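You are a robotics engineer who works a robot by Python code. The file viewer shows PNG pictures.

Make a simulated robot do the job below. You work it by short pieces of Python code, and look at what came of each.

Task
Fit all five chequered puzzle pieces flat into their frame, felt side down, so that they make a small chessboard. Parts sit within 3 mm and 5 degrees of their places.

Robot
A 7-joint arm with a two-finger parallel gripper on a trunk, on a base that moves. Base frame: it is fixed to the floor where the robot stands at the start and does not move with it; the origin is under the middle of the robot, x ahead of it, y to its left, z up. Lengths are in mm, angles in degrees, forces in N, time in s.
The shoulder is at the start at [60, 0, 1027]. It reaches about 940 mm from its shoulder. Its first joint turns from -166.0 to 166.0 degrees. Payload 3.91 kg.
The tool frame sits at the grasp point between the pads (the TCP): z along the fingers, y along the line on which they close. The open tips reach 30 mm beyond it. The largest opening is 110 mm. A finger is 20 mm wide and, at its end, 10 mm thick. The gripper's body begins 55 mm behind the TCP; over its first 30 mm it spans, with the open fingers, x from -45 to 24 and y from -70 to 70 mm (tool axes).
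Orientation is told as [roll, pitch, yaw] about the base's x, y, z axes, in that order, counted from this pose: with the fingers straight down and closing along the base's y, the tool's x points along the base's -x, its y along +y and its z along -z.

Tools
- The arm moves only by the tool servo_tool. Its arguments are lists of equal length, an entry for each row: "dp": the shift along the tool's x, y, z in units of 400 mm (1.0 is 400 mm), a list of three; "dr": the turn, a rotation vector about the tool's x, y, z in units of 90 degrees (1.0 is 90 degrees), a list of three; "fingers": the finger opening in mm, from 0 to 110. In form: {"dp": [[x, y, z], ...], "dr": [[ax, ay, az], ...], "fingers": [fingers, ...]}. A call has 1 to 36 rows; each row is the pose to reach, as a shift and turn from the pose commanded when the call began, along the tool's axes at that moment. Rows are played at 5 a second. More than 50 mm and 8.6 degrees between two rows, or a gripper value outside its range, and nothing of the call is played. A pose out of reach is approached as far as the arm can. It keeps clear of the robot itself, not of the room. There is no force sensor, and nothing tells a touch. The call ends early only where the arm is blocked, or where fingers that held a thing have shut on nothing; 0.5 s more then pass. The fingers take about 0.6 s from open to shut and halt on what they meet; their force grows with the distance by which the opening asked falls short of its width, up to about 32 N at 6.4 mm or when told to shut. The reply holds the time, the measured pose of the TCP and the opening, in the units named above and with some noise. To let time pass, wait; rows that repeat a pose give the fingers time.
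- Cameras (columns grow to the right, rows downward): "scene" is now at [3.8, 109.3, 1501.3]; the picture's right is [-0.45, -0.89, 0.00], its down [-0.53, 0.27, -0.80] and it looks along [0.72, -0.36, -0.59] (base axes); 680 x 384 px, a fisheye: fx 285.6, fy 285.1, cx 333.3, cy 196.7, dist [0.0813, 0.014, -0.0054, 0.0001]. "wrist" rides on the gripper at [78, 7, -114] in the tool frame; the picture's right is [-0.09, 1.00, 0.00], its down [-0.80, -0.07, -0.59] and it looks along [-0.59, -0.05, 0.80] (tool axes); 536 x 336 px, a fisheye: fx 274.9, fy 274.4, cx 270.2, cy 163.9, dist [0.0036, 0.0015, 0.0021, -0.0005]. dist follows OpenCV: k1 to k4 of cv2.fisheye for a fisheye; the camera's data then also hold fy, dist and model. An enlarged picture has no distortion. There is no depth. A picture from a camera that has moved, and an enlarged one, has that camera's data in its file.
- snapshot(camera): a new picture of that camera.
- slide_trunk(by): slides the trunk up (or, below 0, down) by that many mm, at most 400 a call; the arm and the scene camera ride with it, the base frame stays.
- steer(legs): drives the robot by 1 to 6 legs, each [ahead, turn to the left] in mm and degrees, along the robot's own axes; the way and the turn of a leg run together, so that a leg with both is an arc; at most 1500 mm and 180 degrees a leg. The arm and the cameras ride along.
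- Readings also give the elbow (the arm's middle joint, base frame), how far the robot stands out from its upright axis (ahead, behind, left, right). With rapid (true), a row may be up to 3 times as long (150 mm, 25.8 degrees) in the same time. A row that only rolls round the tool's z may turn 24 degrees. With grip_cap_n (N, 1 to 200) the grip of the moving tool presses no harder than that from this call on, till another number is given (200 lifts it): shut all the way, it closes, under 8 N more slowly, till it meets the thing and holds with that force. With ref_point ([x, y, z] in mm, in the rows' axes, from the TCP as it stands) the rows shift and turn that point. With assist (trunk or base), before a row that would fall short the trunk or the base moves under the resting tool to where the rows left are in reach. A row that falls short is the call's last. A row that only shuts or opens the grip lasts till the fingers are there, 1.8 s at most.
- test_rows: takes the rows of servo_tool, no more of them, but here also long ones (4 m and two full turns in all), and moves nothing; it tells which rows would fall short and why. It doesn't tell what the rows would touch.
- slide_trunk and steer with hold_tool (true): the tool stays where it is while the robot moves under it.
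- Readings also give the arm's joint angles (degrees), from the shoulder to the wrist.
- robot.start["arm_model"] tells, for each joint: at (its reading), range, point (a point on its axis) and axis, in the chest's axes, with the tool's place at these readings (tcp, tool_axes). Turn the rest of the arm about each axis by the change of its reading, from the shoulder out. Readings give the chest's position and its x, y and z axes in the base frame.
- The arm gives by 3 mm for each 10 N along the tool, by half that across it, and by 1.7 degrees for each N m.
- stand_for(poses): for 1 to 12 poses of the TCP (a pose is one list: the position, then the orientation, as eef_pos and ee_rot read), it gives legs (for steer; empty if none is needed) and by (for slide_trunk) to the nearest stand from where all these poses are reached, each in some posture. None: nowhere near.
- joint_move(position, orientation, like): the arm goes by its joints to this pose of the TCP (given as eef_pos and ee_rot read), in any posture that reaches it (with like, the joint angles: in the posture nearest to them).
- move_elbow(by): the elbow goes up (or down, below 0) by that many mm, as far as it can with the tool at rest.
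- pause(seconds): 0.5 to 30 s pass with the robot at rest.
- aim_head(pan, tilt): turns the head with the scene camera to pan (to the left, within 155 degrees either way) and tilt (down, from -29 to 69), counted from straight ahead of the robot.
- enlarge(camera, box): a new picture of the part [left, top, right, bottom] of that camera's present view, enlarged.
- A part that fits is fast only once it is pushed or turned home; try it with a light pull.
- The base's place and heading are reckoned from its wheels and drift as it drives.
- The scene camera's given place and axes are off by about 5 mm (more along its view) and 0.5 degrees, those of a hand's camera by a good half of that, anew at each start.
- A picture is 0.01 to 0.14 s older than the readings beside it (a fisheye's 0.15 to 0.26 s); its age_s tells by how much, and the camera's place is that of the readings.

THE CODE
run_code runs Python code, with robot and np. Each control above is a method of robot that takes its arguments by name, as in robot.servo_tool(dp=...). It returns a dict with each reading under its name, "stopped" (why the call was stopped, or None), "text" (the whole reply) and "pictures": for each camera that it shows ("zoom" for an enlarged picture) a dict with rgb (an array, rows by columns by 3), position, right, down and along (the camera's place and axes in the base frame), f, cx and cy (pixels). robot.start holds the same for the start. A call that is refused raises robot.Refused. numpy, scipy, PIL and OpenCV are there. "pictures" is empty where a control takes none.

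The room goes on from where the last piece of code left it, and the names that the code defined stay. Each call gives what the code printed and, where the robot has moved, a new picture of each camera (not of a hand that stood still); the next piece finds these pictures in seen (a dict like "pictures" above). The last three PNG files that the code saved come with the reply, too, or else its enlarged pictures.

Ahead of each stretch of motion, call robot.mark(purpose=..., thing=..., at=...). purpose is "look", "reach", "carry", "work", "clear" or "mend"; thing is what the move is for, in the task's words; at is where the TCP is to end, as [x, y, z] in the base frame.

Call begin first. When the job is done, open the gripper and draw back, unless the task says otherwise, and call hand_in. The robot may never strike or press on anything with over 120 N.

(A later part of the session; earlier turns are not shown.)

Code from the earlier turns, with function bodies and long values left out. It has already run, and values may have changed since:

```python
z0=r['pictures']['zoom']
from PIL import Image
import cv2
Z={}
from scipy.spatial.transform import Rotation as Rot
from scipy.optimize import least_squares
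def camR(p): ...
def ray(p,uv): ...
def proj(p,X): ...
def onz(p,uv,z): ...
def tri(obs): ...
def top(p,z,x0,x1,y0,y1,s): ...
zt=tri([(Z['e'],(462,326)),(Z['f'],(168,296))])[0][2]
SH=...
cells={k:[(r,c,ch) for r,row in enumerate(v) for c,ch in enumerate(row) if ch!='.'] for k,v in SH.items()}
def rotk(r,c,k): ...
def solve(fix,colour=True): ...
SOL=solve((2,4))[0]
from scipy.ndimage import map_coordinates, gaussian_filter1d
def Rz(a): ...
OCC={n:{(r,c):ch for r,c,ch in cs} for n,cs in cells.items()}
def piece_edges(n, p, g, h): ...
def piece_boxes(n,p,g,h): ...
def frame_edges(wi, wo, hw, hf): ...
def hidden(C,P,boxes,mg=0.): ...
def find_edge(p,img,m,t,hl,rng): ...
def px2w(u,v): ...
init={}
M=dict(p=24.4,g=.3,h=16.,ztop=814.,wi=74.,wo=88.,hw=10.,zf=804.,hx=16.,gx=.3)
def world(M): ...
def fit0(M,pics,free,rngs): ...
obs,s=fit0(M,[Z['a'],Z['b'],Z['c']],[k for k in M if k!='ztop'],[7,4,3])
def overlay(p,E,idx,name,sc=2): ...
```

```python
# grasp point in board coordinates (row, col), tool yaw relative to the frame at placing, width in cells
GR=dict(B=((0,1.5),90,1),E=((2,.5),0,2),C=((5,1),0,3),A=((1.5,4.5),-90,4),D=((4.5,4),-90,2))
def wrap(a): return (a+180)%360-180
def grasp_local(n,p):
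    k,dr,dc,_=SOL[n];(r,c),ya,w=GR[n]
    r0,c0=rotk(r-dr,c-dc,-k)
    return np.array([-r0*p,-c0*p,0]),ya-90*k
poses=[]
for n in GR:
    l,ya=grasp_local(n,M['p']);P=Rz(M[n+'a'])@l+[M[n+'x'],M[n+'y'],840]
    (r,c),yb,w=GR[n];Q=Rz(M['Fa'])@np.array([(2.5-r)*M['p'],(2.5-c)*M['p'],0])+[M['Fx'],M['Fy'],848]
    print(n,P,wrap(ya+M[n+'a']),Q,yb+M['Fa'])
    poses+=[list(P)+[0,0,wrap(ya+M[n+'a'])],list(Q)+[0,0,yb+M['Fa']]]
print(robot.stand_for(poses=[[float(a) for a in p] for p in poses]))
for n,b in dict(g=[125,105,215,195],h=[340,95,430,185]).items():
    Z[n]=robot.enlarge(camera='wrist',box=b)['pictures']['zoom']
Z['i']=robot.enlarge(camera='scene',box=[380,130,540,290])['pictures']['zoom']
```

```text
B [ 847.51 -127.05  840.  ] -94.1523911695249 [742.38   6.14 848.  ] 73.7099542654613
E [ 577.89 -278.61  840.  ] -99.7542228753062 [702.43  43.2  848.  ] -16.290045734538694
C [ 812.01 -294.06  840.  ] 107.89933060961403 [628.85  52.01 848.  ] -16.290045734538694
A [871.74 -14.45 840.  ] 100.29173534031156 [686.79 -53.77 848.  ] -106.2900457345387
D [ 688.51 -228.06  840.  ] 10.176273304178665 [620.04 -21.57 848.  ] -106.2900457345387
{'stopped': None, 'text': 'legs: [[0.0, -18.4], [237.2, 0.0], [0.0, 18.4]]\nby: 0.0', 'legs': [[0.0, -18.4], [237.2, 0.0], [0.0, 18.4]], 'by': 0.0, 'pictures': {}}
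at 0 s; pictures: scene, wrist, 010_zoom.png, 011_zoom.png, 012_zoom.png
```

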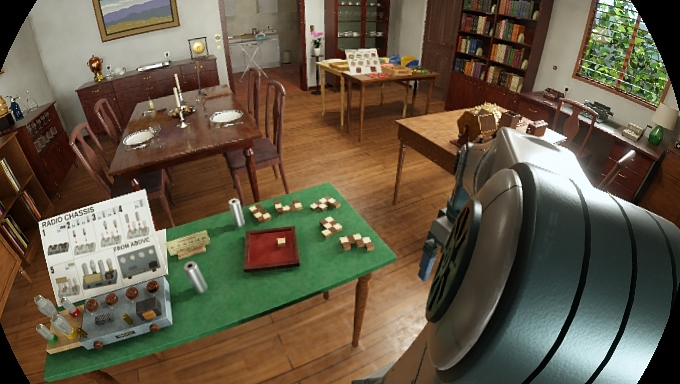

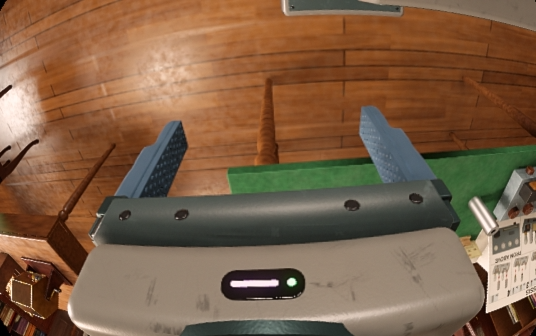

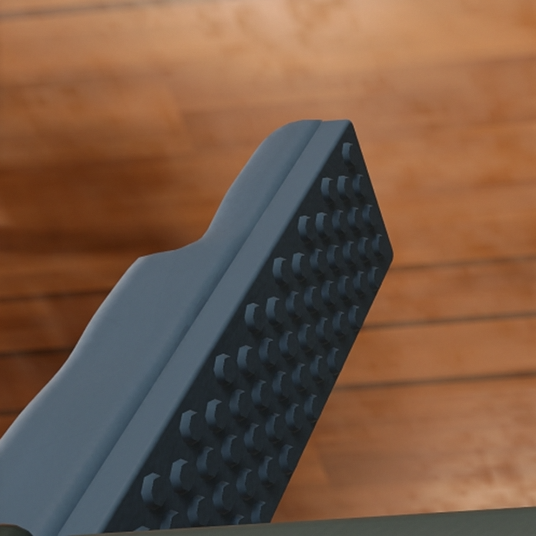

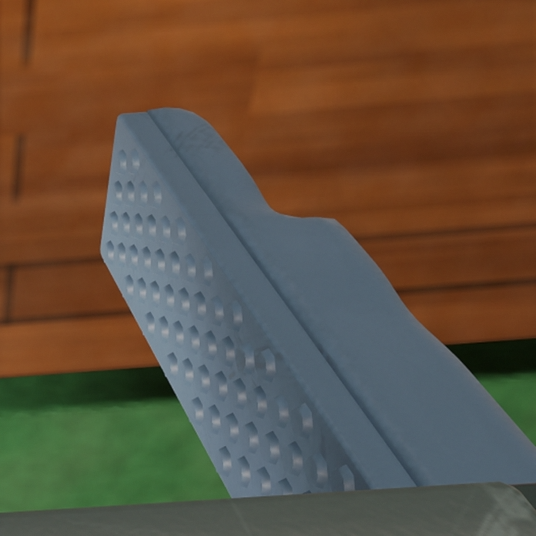

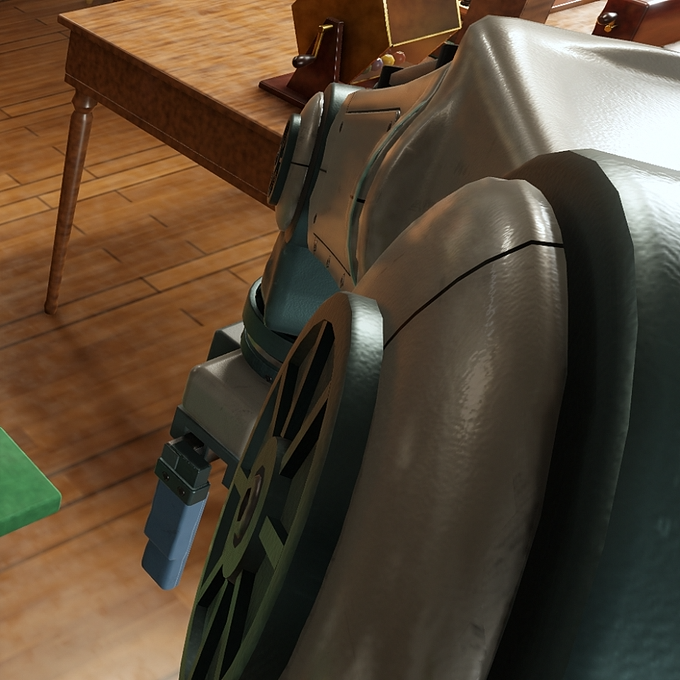

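```python
robot.mark(purpose='reach',thing='chequered puzzle pieces',at=[426,-258,1087])
r=robot.steer(legs=[[195,0]]);print(r['text']);last=r
```

```text
t: 1.8
eef_pos: [425.3, -257.2, 1086.0]
ee_rot: [0.0, 0.1, -0.2]
grip_width: 110.2
joint angles: [24.0, -10.6, -28.5, 124.7, -5.6, 64.8, -49.7]
elbow: [214.1, -2.3, 1405.3]
trunk travel left (down, up): [-472.0, 138.0]
robot x, y, heading: [193.5, -2.9, -0.1]
stands out: [287.0, 250.0, 258.0, 328.0]
chest position: [194.1, -1.2, 1026.9]
chest axes: [[1.0, -0.0009, -0.0003], [0.0009, 1.0, 0.0], [0.0003, 0.0, 1.0]]
head pan, tilt: [-26.9, 36.5]
at 2 s; pictures: scene, wrist
```

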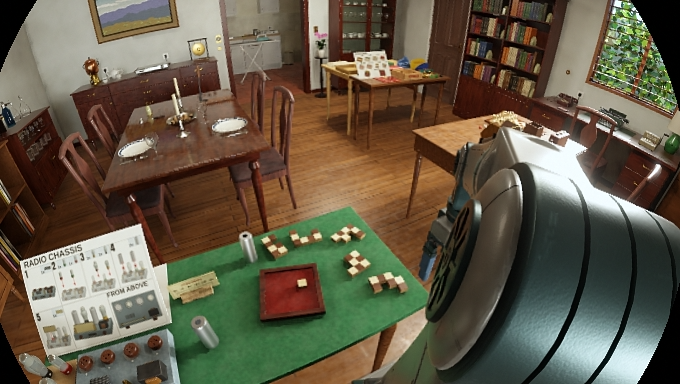

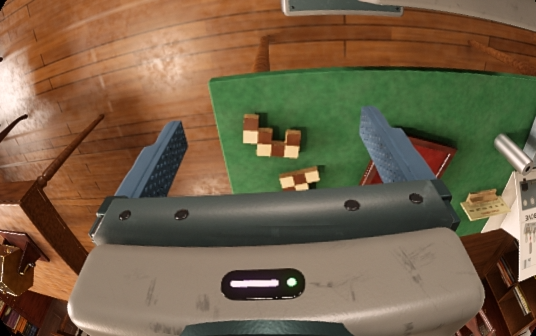

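```python
def enl(cam,box): return robot.enlarge(camera=cam,box=[int(round(b)) for b in box])['pictures']['zoom']
S1=[enl('scene',b) for b in ([235,205,325,295],[322,215,412,305],[248,248,338,338])]
W1=[enl('wrist',b) for b in ([232,102,326,196],)]
for i in range(3):
    r=robot.snapshot(camera='wrist');print(r.keys(),r['text']);p=r['pictures']['wrist'];print(p['position'],p['along'].tolist())
for p in S1+W1: print(p['position'],p['along'].tolist(),p['f'])
Image.fromarray(W1[0]['rgb']).resize((1340,1340),Image.BICUBIC).save('w1.png')
Image.fromarray(S1[2]['rgb']).resize((1360,1360),Image.BICUBIC).save('s1.png')
Image.fromarray(S1[0]['rgb']).save('s0.png')
```

```text
dict_keys(['stopped', 'text', 'taken', 'pictures']) taken
[ 347.4 -250.4 1200.4] [0.5926, -0.051, -0.8039]
dict_keys(['stopped', 'text', 'taken', 'pictures']) taken
[ 347.4 -250.4 1200.4] [0.5926, -0.051, -0.8039]
dict_keys(['stopped', 'text', 'taken', 'pictures']) taken
[ 347.4 -250.4 1200.4] [0.5926, -0.051, -0.8039]
[ 198.7  109.2 1501.3] [0.7167, -0.3645, -0.5946] 2013.3
[ 198.7  109.2 1501.3] [0.7167, -0.3645, -0.5946] 2013.3
[ 198.7  109.2 1501.3] [0.7167, -0.3645, -0.5946] 1890.7
[ 347.4 -250.4 1200.4] [0.5926, -0.051, -0.8039] 1523.7
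at 2 s; pictures: w1.png, s1.png, s0.png
```

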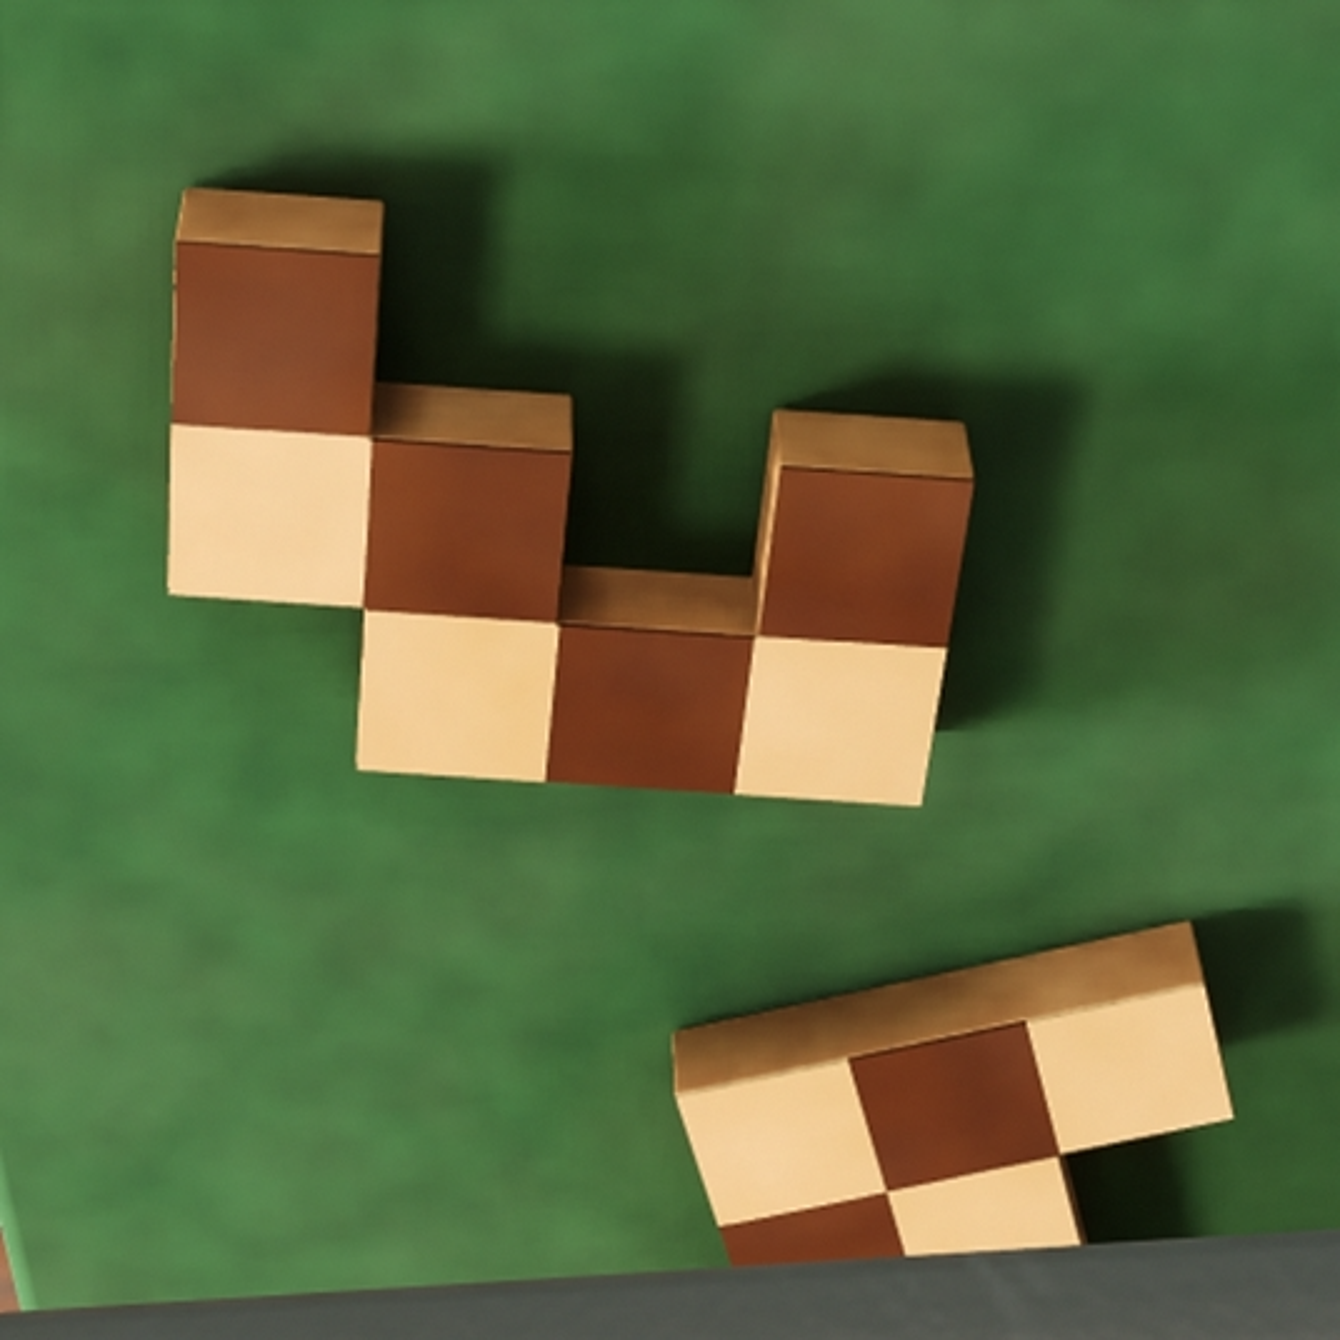

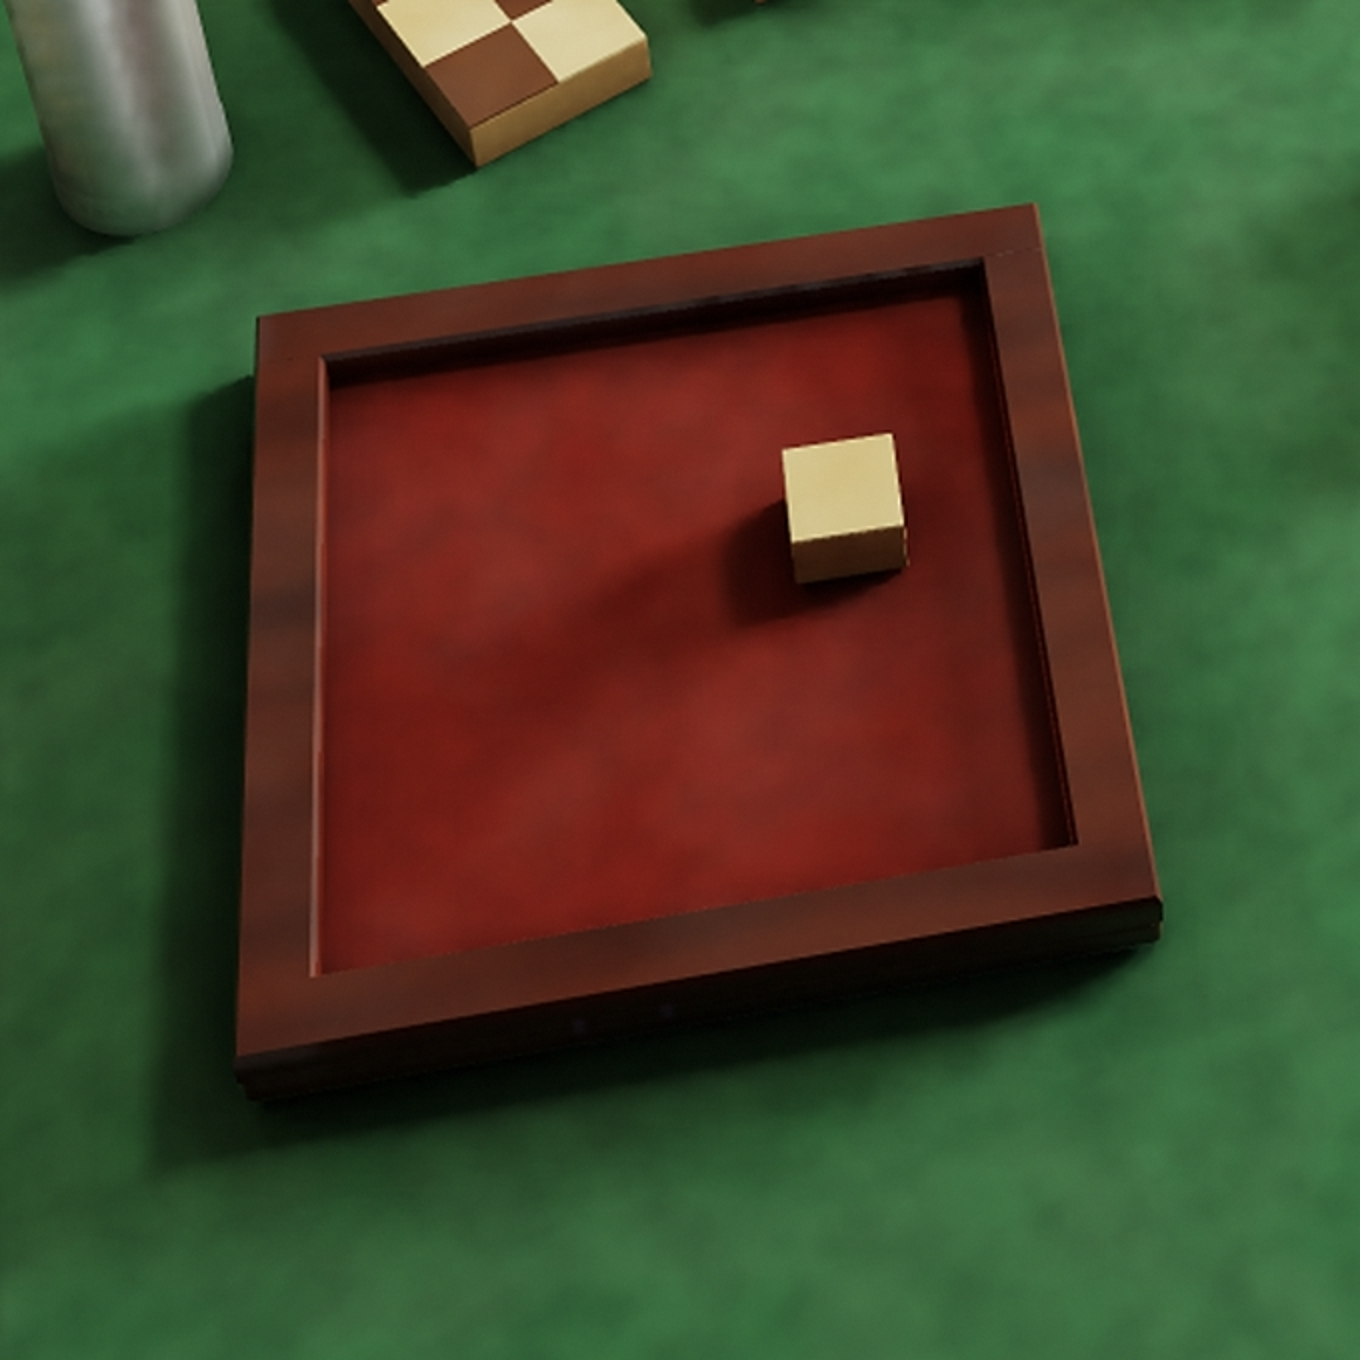

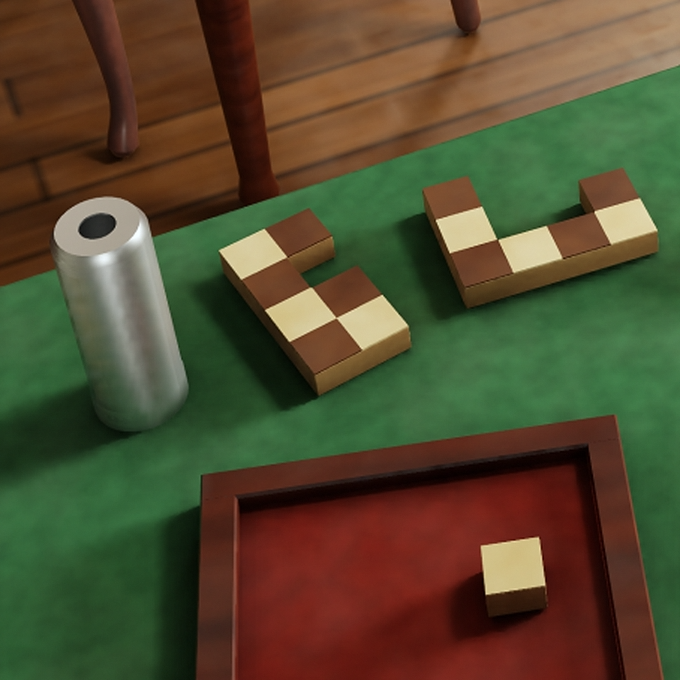

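```python
R0=np.diag([-1.,1,-1])
def toolR(e): return Rot.from_euler('xyz',e,degrees=True).as_matrix()@R0
def T4(R,t): T=np.eye(4);T[:3,:3]=R;T[:3,3]=t;return T
def orth(R): u,_,v=np.linalg.svd(R);return u@v
def camT(p): return T4(orth(camR(p)),p['position'])
def toolT(r): return T4(toolR(r['ee_rot']),r['eef_pos'])
inv=np.linalg.inv
for rr in (robot.start,last): print(inv(toolT(rr))@camT(rr['pictures']['wrist']))
Ts=toolT(robot.start)
for n,uvs in (('g',[(351,120),(394,260)]),('h',[(119,114),(100,254)])):
    print((onz(Z[n],uvs,Ts[2,3]-30)-Ts[:3,3])@Ts[:3,:3])
M1=dict(M);M1['hx']=15;M1['zf']+=3.8;M1['hw']-=3.8
M0=dict(M1)
Xc=Rz(M['Aa'])@np.array([-2.5*M['p'],-.5*M['p'],0])+[M['Ax'],M['Ay'],814]
print(tri([(Z['a'],proj(Z['a'],Xc)[0]),(S1[0],(336,317.5))]))
Xe=Rz(M['Ea'])@np.array([-.5*M['p'],-1.5*M['p'],0])+[M['Ex'],M['Ey'],814]
print(tri([(Z['b'],proj(Z['b'],Xe)[0]),(W1[0],(558/2.5,623/2.5))]))
print('cyl top',tri([(z0,(49,203)),(S1[0],(97,226))]))
```

```text
[[  -0.09   -0.8    -0.59   78.21]
 [   1.     -0.07   -0.05    7.36]
 [   0.     -0.6     0.8  -113.26]
 [   0.      0.      0.      1.  ]]
Traceback (most recent call last):
  File "code10", line 9, in <module>
    for rr in (robot.start,last): print(inv(toolT(rr))@camT(rr['pictures']['wrist']))
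                                                            ~~~~~~~~~~~~~~^^^^^^^^^
KeyError: 'wrist'
at 2 s; pictures: none, as the robot has not moved
```

```python
print(inv(toolT(last))@camT(W1[0]))
Ts=toolT(robot.start)
for n,uvs in (('g',[(351,120),(394,260)]),('h',[(119,114),(100,254)])):
    print((onz(Z[n],uvs,Ts[2,3]-30)-Ts[:3,3])@Ts[:3,:3])
Xc=Rz(M['Aa'])@np.array([-2.5*M['p'],-.5*M['p'],0])+[M['Ax'],M['Ay'],814]
print(tri([(Z['a'],proj(Z['a'],Xc)[0]),(S1[0],(336,317.5))]))
Xe=Rz(M['Ea'])@np.array([-.5*M['p'],-1.5*M['p'],0])+[M['Ex'],M['Ey'],814]
print(tri([(Z['b'],proj(Z['b'],Xe)[0]),(W1[0],(558/2.5,623/2.5))]))
print('cyl top',tri([(z0,(49,203)),(S1[0],(97,226))]))
M1=dict(M);M1['hx']=15;M1['zf']+=3.8;M1['hw']-=3.8
obs,s=fit0(M1,S1,[k for k in M if k!='ztop'],[12,7,4,3])
print({k:round(float(v),2) for k,v in M1.items()})
print(onz(W1[0],np.array([(168,594),(921,805),(558,623)])/2.5,814))
```

```text
[[  -0.08   -0.8    -0.59   78.12]
 [   1.     -0.07   -0.05    6.53]
 [  -0.     -0.6     0.8  -114.26]
 [   0.      0.      0.      1.  ]]
[[  9.49 -52.84  30.02]
 [ -9.78 -53.05  29.98]]
[[ 9.5  55.23 30.02]
 [-9.51 55.13 29.98]]
(array([868.11, -20.86, 797.26]), [np.float64(1.0446614888922254), np.float64(1.0446614888922319)])
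(array([ 593.65, -271.38,  804.78]), [np.float64(4.889808335933319), np.float64(4.889808335933286)])
cyl top (array([873.36,  71.54, 893.31]), [np.float64(0.8406071587597738), np.float64(0.840607158759781)])
12 449 0.27718864677273514
7 448 0.1953634536201596
4 451 0.19132695341402725
3 443 0.18755211153863235
{'p': 24.31, 'g': 0.35, 'h': 14.27, 'ztop': 814.0, 'wi': 74.46, 'wo': 88.21, 'hw': 12.29, 'zf': 801.27, 'hx': 20.29, 'gx': 0.31, 'Ax': 909.35, 'Ay': 6.14, 'Aa': 10.39, 'Bx': 902.96, 'By': -91.87, 'Ba': -4.15, 'Cx': 816.9, 'Cy': -214.75, 'Ca': 17.98, 'Dx': 710.55, 'Dy': -185.76, 'Da': 10.24, 'Ex': 603.06, 'Ey': -230.72, 'Ea': -9.56, 'Fx': 683.05, 'Fy': 1.37, 'Fa': -16.23}
[[ 585.03 -315.47  814.  ]
 [ 623.94 -226.81  814.  ]
 [ 593.26 -269.45  814.  ]]
at 2 s; pictures: none, as the robot has not moved
```

```python
def rescale(M,C,z):
    k=(C[2]-z)/(C[2]-M['ztop']);m=dict(M)
    for q in M:
        if q in('p','g','h','wi','wo','hw','hx','gx'): m[q]=M[q]*k
        elif q in('ztop','zf'): m[q]=C[2]+(M[q]-C[2])*k
        elif q[1]=='x': m[q]=C[0]+(M[q]-C[0])*k
        elif q[1]=='y': m[q]=C[1]+(M[q]-C[1])*k
    return m
M2=rescale(M1,S1[0]['position'],799)
Tc=T4(toolR([0,0,-.08]),[425.3,-257.8,1086.5])
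LOG=[(Tc.copy(),last)]
def pose(x,y,z,yaw): return T4(toolR([0,0,yaw]),[x,y,z])
def yawof(T): R=T[:3,:3]@R0;return np.degrees(np.arctan2(R[1,0],R[0,0]))
def rpy(T): return Rot.from_matrix(T[:3,:3]@R0).as_euler('xyz',degrees=True)
FING=110.
def rows(Ts,fs):
    D=[inv(Tc)@T for T in Ts];rv=[];prev=np.zeros(3)
    for d in D:
        v=Rot.from_matrix(d[:3,:3]).as_rotvec(degrees=True);a=np.linalg.norm(v)
        if a>90:
            w=v*(a-360)/a
            if np.linalg.norm(w-prev)<np.linalg.norm(v-prev): v=w
        rv.append((v/90).tolist());prev=v
    return dict(dp=[(d[:3,3]/400).tolist() for d in D],dr=rv,fingers=[float(f) for f in fs])
def play(Ts,fs,**kw):
    global Tc,last,FING
    r=robot.servo_tool(**rows(Ts,fs),**kw);Tc=Ts[-1].copy();last=r;FING=fs[-1];LOG.append((Tc.copy(),r))
    print('t',r['t'],'stopped',r['stopped'],'cmd',Tc[:3,3],rpy(Tc),'meas',r['eef_pos'],r['ee_rot'],'grip',r['grip_width'],'q',r['joint angles'],'chest',r['chest position'])
    return r
def trap(s,a=.25):
    s=np.clip(s,0,1);v=1/(1-a)
    return np.where(s<a,v*s*s/(2*a),np.where(s>1-a,1-v*(1-s)**2/(2*a),v*(s-a/2)))
def path(T1,dyaw=None,ctrl=(),f1=None,vmax=42,wmax=8.3,nmin=3,fwin=(0,.8),ywin=None):
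    # Bezier from Tc to T1; ctrl = list of (xyz, share of the turn)
    if dyaw is None: dyaw=wrap(yawof(T1)-yawof(Tc))
    rest=Rot.from_matrix((Rz(dyaw)@Tc[:3,:3]).T@T1[:3,:3]).as_rotvec()
    P=np.array([list(Tc[:3,3])+[0]]+[list(c)+[w] for c,w in ctrl]+[list(T1[:3,3])+[1]],float)
    u=np.linspace(0,1,801);Q=P[None].repeat(len(u),0)
    while Q.shape[1]>1: Q=Q[:,:-1]*(1-u)[:,None,None]+Q[:,1:]*u[:,None,None]
    Q=Q[:,0];d=np.diff(Q,axis=0)
    c=np.r_[0,np.cumsum(((np.linalg.norm(d[:,:3],axis=1)/vmax)**4+(d[:,3]*dyaw/wmax)**4)**.25+1e-9)]
    n=max(nmin,int(np.ceil(c[-1]+3)) if c[-1]>3 else int(np.ceil(2*c[-1])));a=min(.5,3/n)
    s=np.arange(1,n+1)/n;cc=trap(s,a)*c[-1]
    q=np.stack([np.interp(cc,c,Q[:,k]) for k in range(4)],1)
    Ts=[T4(Rz(dyaw*x[3])@Tc[:3,:3]@Rot.from_rotvec(rest*x[3]).as_matrix(),x[:3]) for x in q]
    f1=FING if f1 is None else f1
    return Ts,list(FING+(f1-FING)*np.clip((s-fwin[0])/(fwin[1]-fwin[0]),0,1))
def graspW(n,M):
    l,ya=grasp_local(n,M['p']);P=Rz(M[n+'a'])@l+[M[n+'x'],M[n+'y'],M['ztop']];return P,wrap(ya+M[n+'a'])
P,ya=graspW('B',M2);print(P,ya)
T1=pose(P[0]-4,P[1]-4,885,ya)
Ts,fs=path(T1,ctrl=[((780,-160,1010),.85)],f1=48)
t=robot.test_rows(**rows(Ts,fs));print(len(Ts),t)
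```

```text
[ 866.08 -129.82  799.  ] -94.14940032444586
18 {'stopped': None, 'text': 'every row is in reach', 'every row is in reach': '', 'pictures': {}}
at 2 s; pictures: scene, wrist
```

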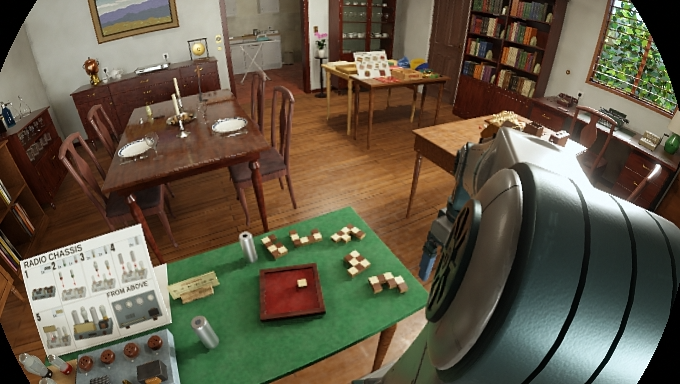

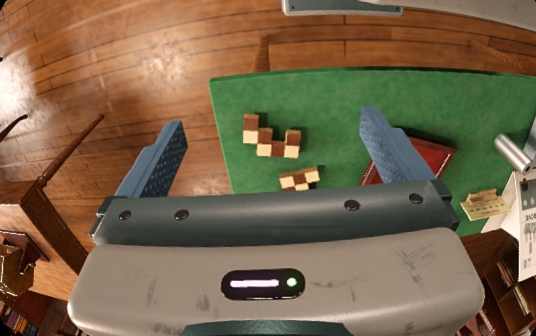

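```python
robot.mark(purpose='reach',thing='U-shaped chequered puzzle piece',at=T1[:3,3].tolist())
r=play(Ts,fs);print(r['text'],r['pictures'].keys())
```

```text
t 5.9 stopped None cmd [ 862.08 -133.82  885.  ] [  0.     0.   -94.15] meas [860.2, -132.8, 884.9] [-0.1, 0.1, -94.1] grip 47.0 q [1.4, 49.6, -18.9, 75.2, 17.0, 58.0, 70.9] chest [194.0, -1.0, 1026.9]
t: 5.9
eef_pos: [860.2, -132.8, 884.9]
ee_rot: [-0.1, 0.1, -94.1]
grip_width: 47.0
joint angles: [1.4, 49.6, -18.9, 75.2, 17.0, 58.0, 70.9]
elbow: [566.8, -21.4, 1245.4]
joints allow a turn about the tool's z of: [120.0, -280.0]
trunk travel left (down, up): [-472.0, 138.0]
robot x, y, heading: [193.6, -2.9, 0.0]
stands out: [724.0, 250.0, 258.0, 258.0]
chest position: [194.0, -1.0, 1026.9]
chest axes: [[1.0, -0.0009, -0.0001], [0.0009, 1.0, -0.0001], [0.0001, 0.0001, 1.0]]
head pan, tilt: [-26.9, 36.5] dict_keys([])
at 6 s; pictures: scene, wrist
```

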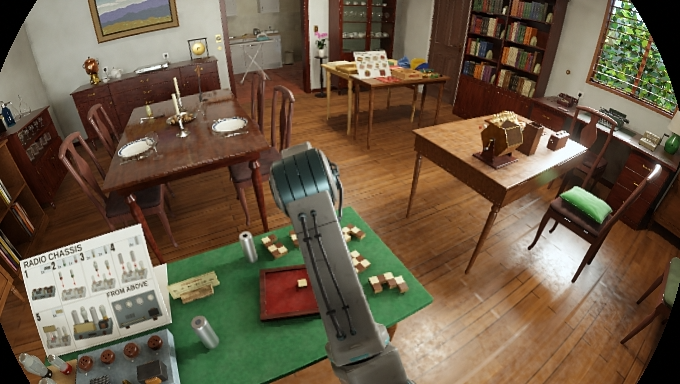

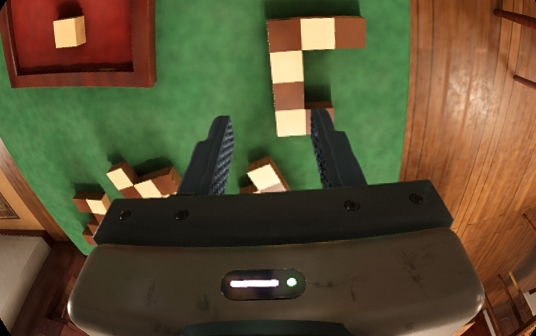

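```python
W2=[enl('wrist',b) for b in ([250,5,385,140],[20,0,160,140],[60,140,190,270],[200,95,340,235])]
for i in (0,1,3): Image.fromarray(W2[i]['rgb']).resize((1072,1072),Image.BICUBIC).save(f'w{i}.png')
print([p['f'] for p in W2]);print(inv(toolT(last))@camT(W2[0]))
```

```text
[874.7, 471.4, 743.0, 1005.1]
[[  -0.09   -0.8    -0.59   78.91]
 [   1.     -0.07   -0.05    8.3 ]
 [  -0.     -0.59    0.8  -113.98]
 [   0.      0.      0.      1.  ]]
at 6 s; pictures: w0.png, w1.png, w3.png
```

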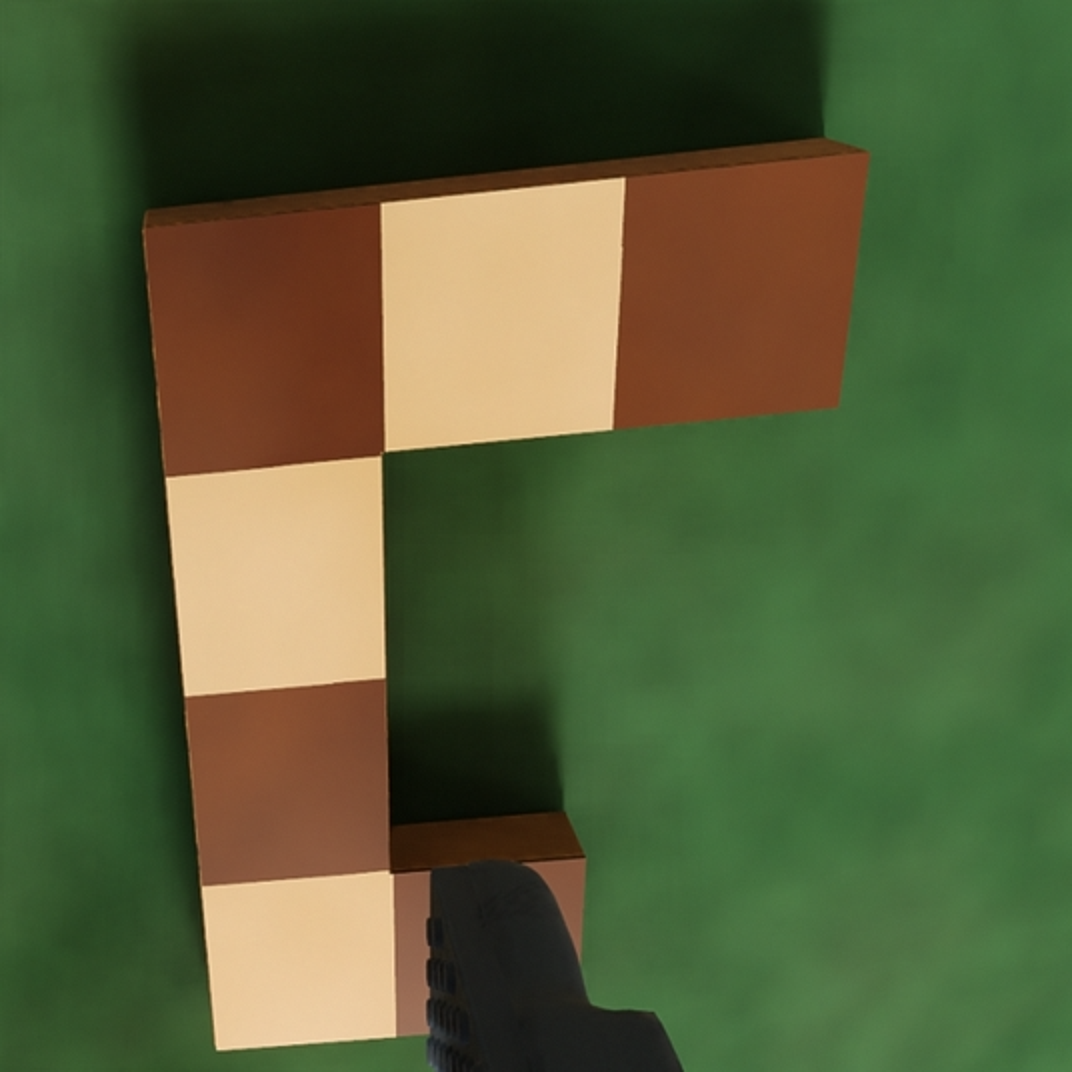

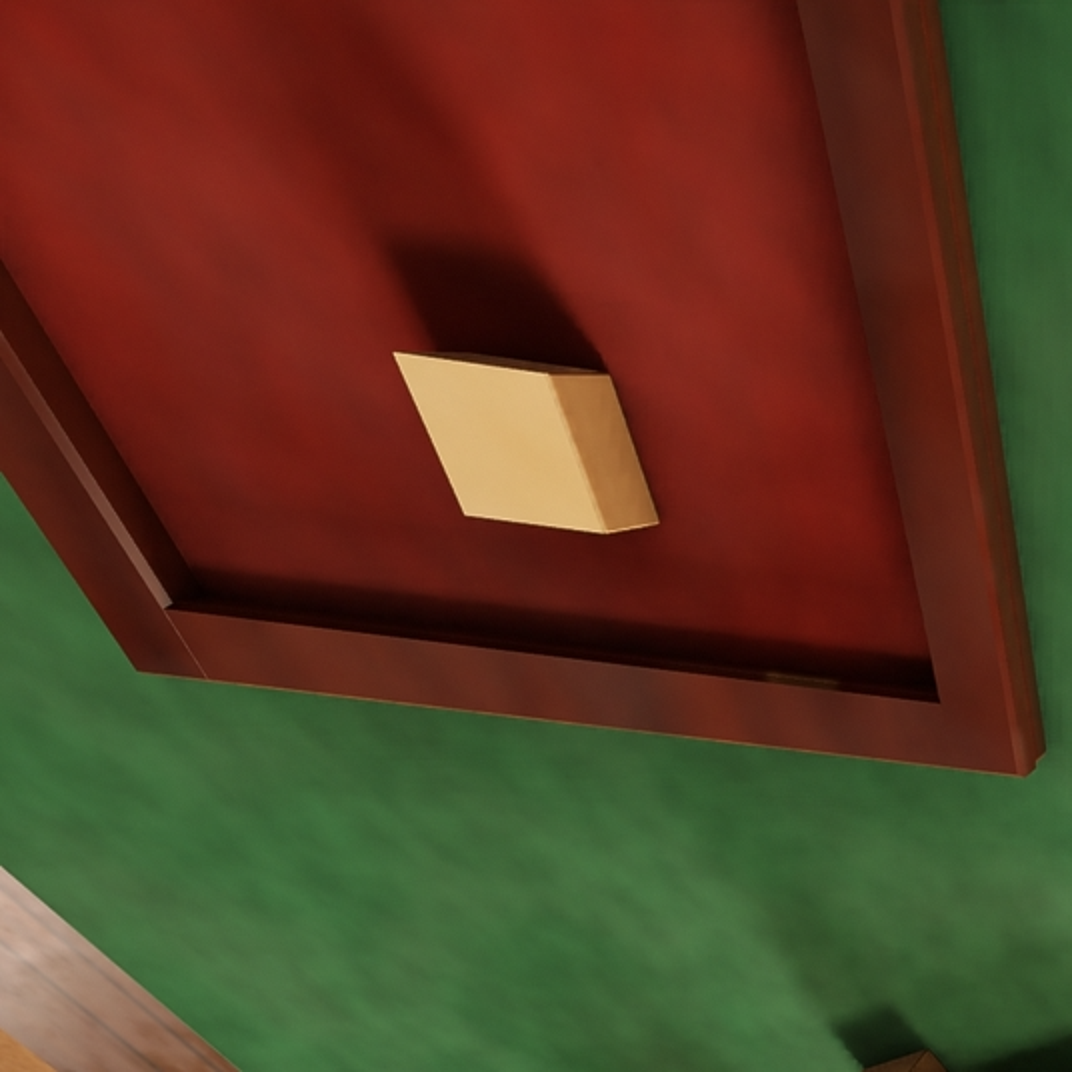

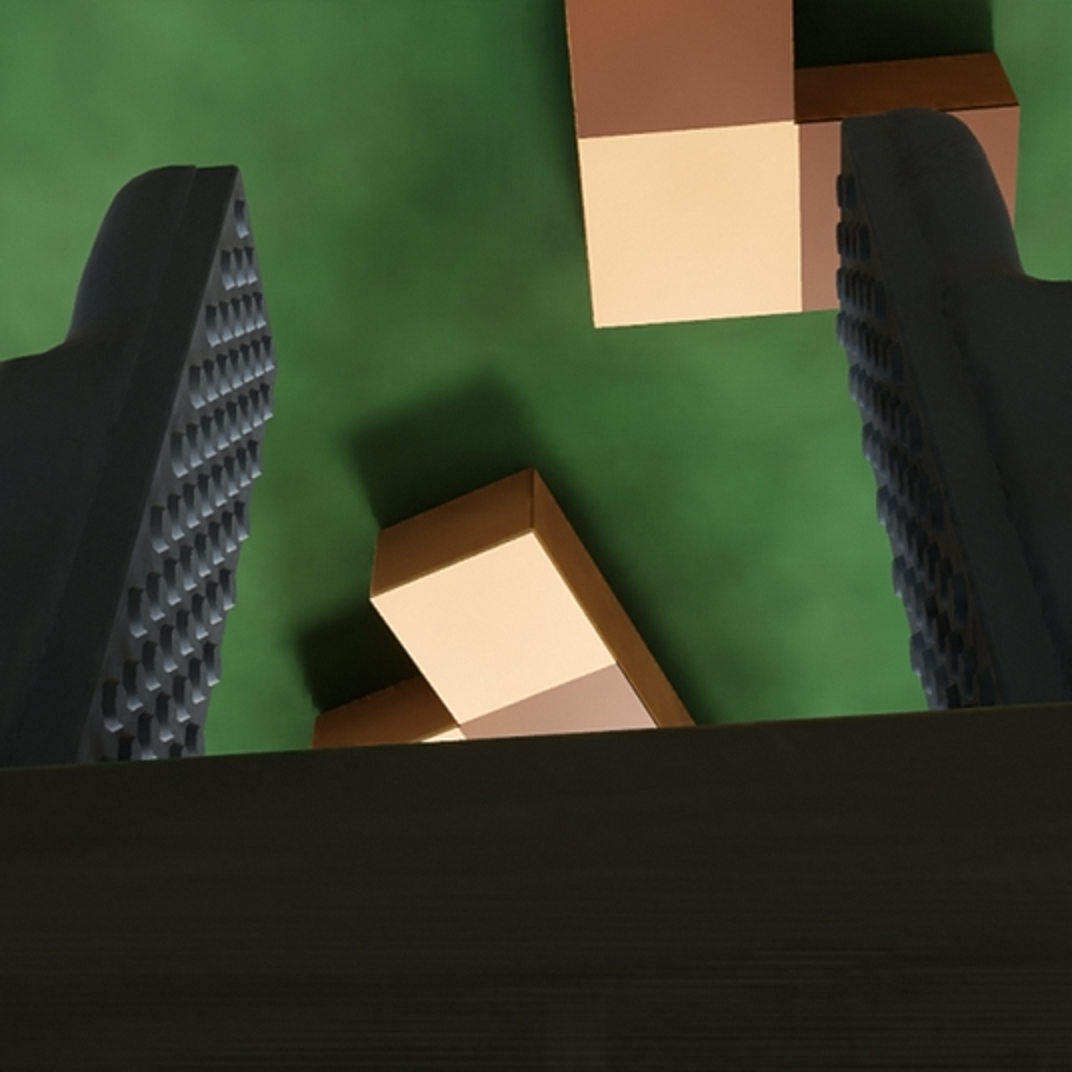

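```python
DN=['p','g','h','wi','wo','hw','ch','hx','gx']
DIM=dict(p=24.9,g=.35,h=14.6,wi=75.2,wo=90.3,hw=9.,ch=1.4,hx=14.6,gx=.35)
def edges_of(n,d):
    if n!='F': return piece_edges(n,d['p'],d['g'],d['h'])
    E=[]  # frame: local z=0 is the top of the fixed square
    zf=-d['hx'];zw=zf+d['hw'];ch=d['ch']
    for dr,dc in((1,0),(0,1),(-1,0),(0,-1)):
        nn=np.array([-dr,-dc,0.]);t=np.array([dc,-dr,0.])
        for s in np.linspace(-66,66,13):
            E+=[(nn*(d['wi']+ch)+t*s+[0,0,zw],t,4.,'i1',-nn),(nn*d['wi']+t*s+[0,0,zw-ch],t,4.,'i2',-nn),(nn*d['wi']+t*s+[0,0,zf],t,4.,'fbot',-nn),
                (nn*(d['wo']-ch)+t*s+[0,0,zw],t,4.,'o1',nn),(nn*d['wo']+t*s+[0,0,zw-ch],t,4.,'o2',nn)]
    o=np.array([.5*d['p'],-1.5*d['p'],0])
    return E+[(m+o,t,hl,k,nn) for m,t,hl,k,nn in piece_edges('X',d['p'],d['gx'],d['hx'])]
GEO={}
for n in 'ABCDEF':
    z={k:0. for k in DN};E=edges_of(n,z);c0=np.array([e[0] for e in E])
    co=np.stack([np.array([e[0] for e in edges_of(n,{**z,k:1.})])-c0 for k in DN],2)
    GEO[n]=dict(c0=c0,co=co,t=np.array([e[1] for e in E]),hl=[e[2] for e in E],k=[e[3] for e in E],nn=np.array([e[4] for e in E]))
def lpts(n,d): return GEO[n]['c0']+GEO[n]['co']@np.array([d[k] for k in DN])
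def boxes_of(n,T,d):
    R,t=T[:3,:3],T[:3,3]
    if n!='F': return [(R,t,lo,hi) for lo,hi in piece_boxes(n,d['p'],d['g'],d['h'])]
    o=np.array([.5*d['p'],-1.5*d['p'],0]);B=[(R,t,lo+o,hi+o) for lo,hi in piece_boxes('X',d['p'],d['gx'],d['hx'])]
    a,b,zf=d['wi']+1.2,d['wo']-1.2,-d['hx'];zw=zf+d['hw']-1.2
    for lo,hi in(((a,-b),(b,b)),((-b,-b),(-a,b)),((-b,a),(b,b)),((-b,-b),(b,-a))): B.append((R,t,np.r_[lo,zf],np.r_[hi,zw]))
    return B
def hand_boxes(T,w):
    R,t=T[:3,:3],T[:3,3];h=w/2;A=np.array
    return [(R,t,A(lo,float),A(hi,float)) for lo,hi in(((-12,h-2,-60),(12,h+12,32)),((-12,-h-12,-60),(12,-h+2,32)),((-12,h,-60),(12,h+21,10)),((-12,-h-21,-60),(12,-h,10)),((-45,-75,-120),(26,75,-54)))]
def occl(C,P,boxes,own):
    # own boxes are shrunk, the others grown
    hid=np.zeros(len(P),bool)
    for (R,T,lo,hi),mg in [(b,.8) for b in boxes]+[(b,-.15) for b in own]:
        c=(C-T)@R;q=(P-T)@R;d=c-q;L=np.linalg.norm(d,axis=1);d=d/L[:,None]+1e-12
        t0=(lo-mg-q)/d;t1=(hi+mg-q)/d;a=np.minimum(t0,t1).max(1);b=np.maximum(t0,t1).min(1)
        hid|=(a<b)&(b>0)&(a<L)
    return hid
def withT(p,T): return {**p,'position':T[:3,3],'right':T[:3,0],'down':T[:3,1],'along':T[:3,2]}
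def ap(T,P): return P@T[:3,:3].T+T[:3,3]
def dT(x): return T4(Rot.from_rotvec(x[3:],degrees=True).as_matrix(),x[:3])
def lg(T): return np.r_[T[:3,3],Rot.from_matrix(T[:3,:3]).as_rotvec(degrees=True)]
def flat(x,y,z,a): return T4(Rz(a),[x,y,z])
def detect(pics,Tcam,OB,d,rng_mm,hand=None,which=None,fine=False):
    C=Tcam[:3,3];BX={n:boxes_of(n[0],T,d) for n,T in OB.items()};out=[]
    for n in (which or OB):
        T=OB[n];G=GEO[n[0]];P=ap(T,lpts(n[0],d))
        hid=occl(C,P,sum([BX[m] for m in OB if m!=n],[])+(hand or []),BX[n])
        v=(C-P)@T[:3,:3];sl=(v*G['nn']).sum(1)/v[:,2];dist=np.linalg.norm(v,axis=1)
        for p in pics:
            if 'fl' not in p: p['fl']=p['rgb'].astype(np.float32)
            q=withT(p,Tcam);uv=proj(q,P);H,W=p['rgb'].shape[:2];zc=(P-C)@Tcam[:3,2]
            for i in np.where(~hid&(zc>10)&(uv[:,0]>0)&(uv[:,0]<W)&(uv[:,1]>0)&(uv[:,1]<H))[0]:
                k=G['k'][i];s=sl[i];w=1.
                if k=='bot' and s<.12: continue
                if k=='fbot':
                    if s<.15 or not fine: continue
                    w=.15
                if k[:3]=='top' and s>-.02:
                    if s<.12 or not fine: continue
                    w=.4
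                if k in('i1','o1') and s>-1:
                    if not fine or s<-.4: continue
                    w=.5
                if k in('i2','o2') and not -1<=s<-.03: continue
                sc=p['f']/zc[i]
                f=find_edge(q,p['fl'],P[i],T[:3,:3]@G['t'][i],G['hl'][i],max(2,rng_mm*sc))
                if f and f[2]>(2. if fine else 4): out.append((n,i,(f[0]-[p['cx'],p['cy']])/p['f'],f[1],w*zc[i]/np.hypot(.35/sc,.05),zc[i],k))
    O={}
    for n in set(o[0] for o in out):
        L=[o for o in out if o[0]==n];O[n]=[np.array([o[j] for o in L]) for j in range(1,7)]
    return O
def eres(O,Tcam,OB,d,mm=False):
    Ti=inv(Tcam);r=[]
    for n,(i,u,nn,w,zc,k) in O.items():
        c=ap(Ti@OB[n],lpts(n[0],d)[i]);r.append(((c[:,:2]/c[:,2:]-u)*nn).sum(1)*(zc if mm else w))
    return np.concatenate(r) if r else np.zeros(0)
def rob(r): return np.sign(r)*np.sqrt(2.25*np.log1p(r*r/2.25))
def show(p,Tcam,OB,O,name,d=None,sc=2):
    d=d or DIM;E=[]
    for n in O:
        P=ap(OB[n],lpts(n[0],d));E+=[(P[i],OB[n][:3,:3]@GEO[n[0]]['t'][i],GEO[n[0]]['hl'][i]) for i in set(O[n][0])]
    overlay(withT(p,Tcam),E,range(len(E)),name,sc)
Hs=[inv(toolT(robot.start))@camT(robot.start['pictures']['wrist']),inv(toolT(LOG[0][1]))@camT(W1[0]),inv(toolT(last))@camT(W2[0])]
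HN=T4(orth(sum(h[:3,:3] for h in Hs)),sum(h[:3,3] for h in Hs)/3);print(HN)
pw=withT(W2[3],HN);print('tips',onz(pw,[(118.3,82.7),(420.7,59.2)],30))
OBW={n:flat(M2[n+'x'],M2[n+'y'],799,M2[n+'a']) for n in 'ABCDE'};OBW['F']=flat(M2['Fx'],M2['Fy'],M2['zf']+M2['hx'],M2['Fa'])
pp=M2['p']
print(ap(OBW['B'],np.array([[-1.5*pp,-.5*pp,0],[-2.5*pp,-3.5*pp,0]])),onz(W2[0],[(191.5,226.5),(108.5,525)],799))
print(ap(OBW['E'],np.array([[-.5*pp,-1.5*pp,0]])),onz(W1[0],[(558/2.5,623/2.5)],799))
print(ap(OBW['F'],np.array([[0,-pp,0]])),onz(W2[1],[(196.5,176)],OBW['F'][2,3]))
```

```text
[[  -0.09   -0.8    -0.59   78.41]
 [   1.     -0.07   -0.05    7.4 ]
 [  -0.     -0.6     0.8  -113.83]
 [   0.      0.      0.      1.  ]]
tips [[  9.46 -22.18  30.  ]
 [  9.37  25.16  30.  ]]
[[ 880.27 -105.94  799.  ]
 [ 850.1  -178.47  799.  ]] [[ 890.11 -102.7   799.  ]
 [ 862.15 -173.24  799.  ]]
[[ 593.46 -272.82  799.  ]] [[ 602.8  -270.19  799.  ]]
[[686.68 -24.83 806.72]] [[700.82 -25.26 806.72]]
at 6 s; pictures: none, as the robot has not moved
```

```python
def corner(n,r,c,OB=None): return ap((OB or OBW)[n],np.array([[-r*DIM['p'],-c*DIM['p'],0.]]))[0]
DIM['p']=M2['p']
def pnp(T0,cs):
    def f(x):
        T=T0@dT(x);return np.r_[np.concatenate([proj(withT(p,T),X)[0]-uv for p,X,uv in cs]),x[:3]/8,x[3:]/.5]
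    s=least_squares(f,np.zeros(6));return T0@dT(s.x)
TW1=pnp(camT(W1[0]),[(W1[0],corner('E',.5,1.5),(223.2,249.2)),(W1[0],corner('E',.51,3.49),(67.2,237.6)),(W1[0],corner('E',-.49,-.49),(368.4,322)),(W1[0],corner('D',1.5,1.5),(888/2.5,1191/2.5))])
TW2=pnp(camT(W2[0]),[(W2[0],corner('B',1.5,.5),(191.5,226.5)),(W2[0],corner('B',2.49,3.49),(108.5,525)),(W2[0],corner('B',-.49,.49),(419.5,203)),(W2[1],corner('F',-.01,1.01),(196.5,176)),(W2[3],corner('C',.5,.5),(230,362))])
VW=[dict(cam='s',pics=S1,T=camT(S1[0]),G=camT(S1[0]),w=None),
    dict(cam='s0',pics=[Z['a'],Z['b'],Z['c']],T=None,G=camT(Z['a']),w=None),
    dict(cam='w',pics=W1,T=TW1,G=camT(W1[0]),G2=toolT(LOG[0][1])@HN,w=110),
    dict(cam='w',pics=W2,T=TW2,G=camT(W2[0]),G2=toolT(LOG[1][1])@HN,w=47)]
cs=[]
for n in 'ABCDE': cs.append((Z['a'],corner(n,0,0),proj(Z['a'],[M[n+'x'],M[n+'y'],814])[0]))
VW[1]['T']=pnp(VW[1]['G'],cs)
HW=HN@dT(np.array([0,0,-5,0,0,0.]))
def handB(T,w): return None if w is None else hand_boxes(T@inv(HW),w)
def fitcam(v,OB,rngs,which=None):
    for rg in rngs:
        O=detect(v['pics'],v['T'],OB,DIM,rg,handB(v['T'],v['w']),which)
        s=least_squares(lambda x:np.r_[eres(O,v['T']@dT(x),OB,DIM),x[:3]/5,x[3:]/1],np.zeros(6),loss='soft_l1');v['T']=v['T']@dT(s.x)
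    print(v['cam'],{n:len(O[n][0]) for n in O},np.median(abs(eres(O,v['T'],OB,DIM,True))))
for v in VW: fitcam(v,OBW,[2.5,1.5],'ABCDE')
TIPS=[(Z['g'],(351,120),10,-1,110.2),(Z['g'],(394,260),-10,-1,110.2),(Z['h'],(119,114),10,1,110.2),(Z['h'],(100,254),-10,1,110.2),(W2[3],(118.3,82.7),10,-1,47),(W2[3],(420.7,59.2),10,1,47)]
XS=np.zeros(6);XT=np.array([1.,0,1])
def BA(rg,fine):
    global HW,XS,XT
    for v in VW:
        if not v.get('frozen'):
            ob={n:OBW[n] for n in v.get('objs','ABCDEF')}
            v['O']=detect(v['pics'],v['T'],ob,DIM,rg,(handB(v['T'],v['w']) or [])+v.get('extra',[]),fine=fine)
    x0=np.r_[[DIM[k] for k in DN],OBW['A'][2,3],OBW['F'][2,3],np.concatenate([[OBW[n][0,3],OBW[n][1,3],np.degrees(np.arctan2(OBW[n][1,0],OBW[n][0,0]))] for n in 'ABCDEF']),lg(inv(HN)@HW),XS,XT,np.zeros(6*len(VW))]
    def un(x):
        d=dict(zip(DN,x[:9]));ob={n:flat(x[11+3*i],x[12+3*i],x[10] if n=='F' else x[9],x[13+3*i]) for i,n in enumerate('ABCDEF')}
        return d,ob,x[29:35],x[35:41],x[41:44],[v['T']@dT(x[44+6*i:50+6*i]) for i,v in enumerate(VW)]
    def f(x):
        d,ob,xw,xs,xt,Ts=un(x);r=[xw/[2,2,4,.25,.25,.25],xs/[4,4,9,.4,.4,.4],[(xt[0]-1)/.5,xt[1]/.7,(xt[2]-1)/.02,(d['hx']-d['h'])/.2,(d['ch']-1.5)/.5]]
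        for v,T in zip(VW,Ts):
            r.append(rob(eres(v['O'],T,ob,d))*.6)
            if v['cam']=='w':
                for g in('G','G2'): r.append(lg(inv(v[g]@dT(xw))@T)/[.6,.6,.6,.12,.12,.12])
            else: r.append(lg(inv(v['G']@dT(xs))@T)/([.6,.6,.6,.1,.1,.1] if v['cam']=='s' else [3,3,3,.2,.2,.2]))
        for p,uv,xx,sg,w in TIPS: r.append((proj(withT(p,HN@dT(xw)),[xx*xt[2],sg*(w/2+xt[0]),30+xt[1]])[0]-uv)/p['f']*165/.25)
        return np.concatenate(r)
    s=least_squares(f,x0,method='lm',max_nfev=3000);d,ob,xw,XS,XT,Ts=un(s.x)
    DIM.update(d);OBW.update(ob);HW=HN@dT(xw)
    for v,T in zip(VW,Ts): v['T']=T
    sd=np.sqrt(np.diag(np.linalg.pinv(s.jac.T@s.jac)))
    print({k:round(float(v),2) for k,v in DIM.items()},'z',s.x[9:11],'sd',sd[:11]);print(' xw',xw,'xs',XS,'xt',XT,[round(float(np.median(abs(eres(v['O'],v['T'],OBW,DIM,True)))),3) for v in VW])
BA(2.5,False);BA(1.2,False);BA(.8,True)
for n in OBW: print(n,OBW[n][:3,3],lg(OBW[n])[5])
show(W2[1],VW[3]['T'],OBW,VW[3]['O'],'o1.png');show(S1[2],VW[0]['T'],OBW,VW[0]['O'],'o2.png')
```

```text
s {'A': 55, 'B': 43, 'C': 43, 'E': 44, 'D': 39} 0.03997015535088027
s0 {'A': 63, 'B': 50, 'C': 45, 'E': 44, 'D': 39} 0.05383535389974536
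w {'E': 38, 'D': 8} 0.0317731845333865
w {'E': 1, 'B': 44, 'C': 6, 'D': 14} 0.06221642106067746
{'p': 24.94, 'g': 0.38, 'h': 14.75, 'wi': 75.65, 'wo': 90.44, 'hw': 7.46, 'ch': 1.38, 'hx': 14.77, 'gx': 0.35} z [795.8  805.55] sd [0.04 0.03 0.07 0.17 0.16 0.46 0.46 0.18 0.09 1.05 1.04]
 xw [-1.07  1.19 -4.47  0.25 -0.13 -0.17] xs [-4.9  -3.14  3.54 -0.07 -0.16 -0.28] xt [0.81 0.26 0.99] [0.049, 0.032, 0.03, 0.043]
{'p': 24.94, 'g': 0.38, 'h': 14.75, 'wi': 75.67, 'wo': 90.43, 'hw': 7.45, 'ch': 1.37, 'hx': 14.76, 'gx': 0.36} z [795.85 805.61] sd [0.04 0.03 0.07 0.17 0.16 0.45 0.46 0.18 0.08 1.05 1.03]
 xw [-1.07  1.16 -4.48  0.23 -0.14 -0.17] xs [-4.89 -2.99  3.52 -0.06 -0.16 -0.28] xt [0.81 0.25 0.99] [0.051, 0.031, 0.027, 0.04]
{'p': 24.95, 'g': 0.36, 'h': 14.67, 'wi': 75.59, 'wo': 90.46, 'hw': 6.9, 'ch': 0.95, 'hx': 14.66, 'gx': 0.31} z [795.65 805.49] sd [0.04 0.02 0.07 0.15 0.16 0.15 0.09 0.17 0.08 1.05 1.03]
 xw [-1.13  1.2  -4.42  0.25 -0.12 -0.16] xs [-5.43 -3.6   3.57 -0.1  -0.13 -0.28] xt [0.8  0.27 0.99] [0.063, 0.049, 0.053, 0.049]
A [933.02   8.36 795.65] 10.719104904042128
B [926.83 -92.22 795.65] -3.611990831957383
C [ 839.81 -218.93  795.65] 18.263236953073523
D [ 730.62 -189.83  795.65] 10.586240372831893
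E [ 620.65 -236.71  795.65] -9.282321414361494
F [699.58   2.42 805.49] -15.940529986812852
at 6 s; pictures: o1.png, o2.png
```

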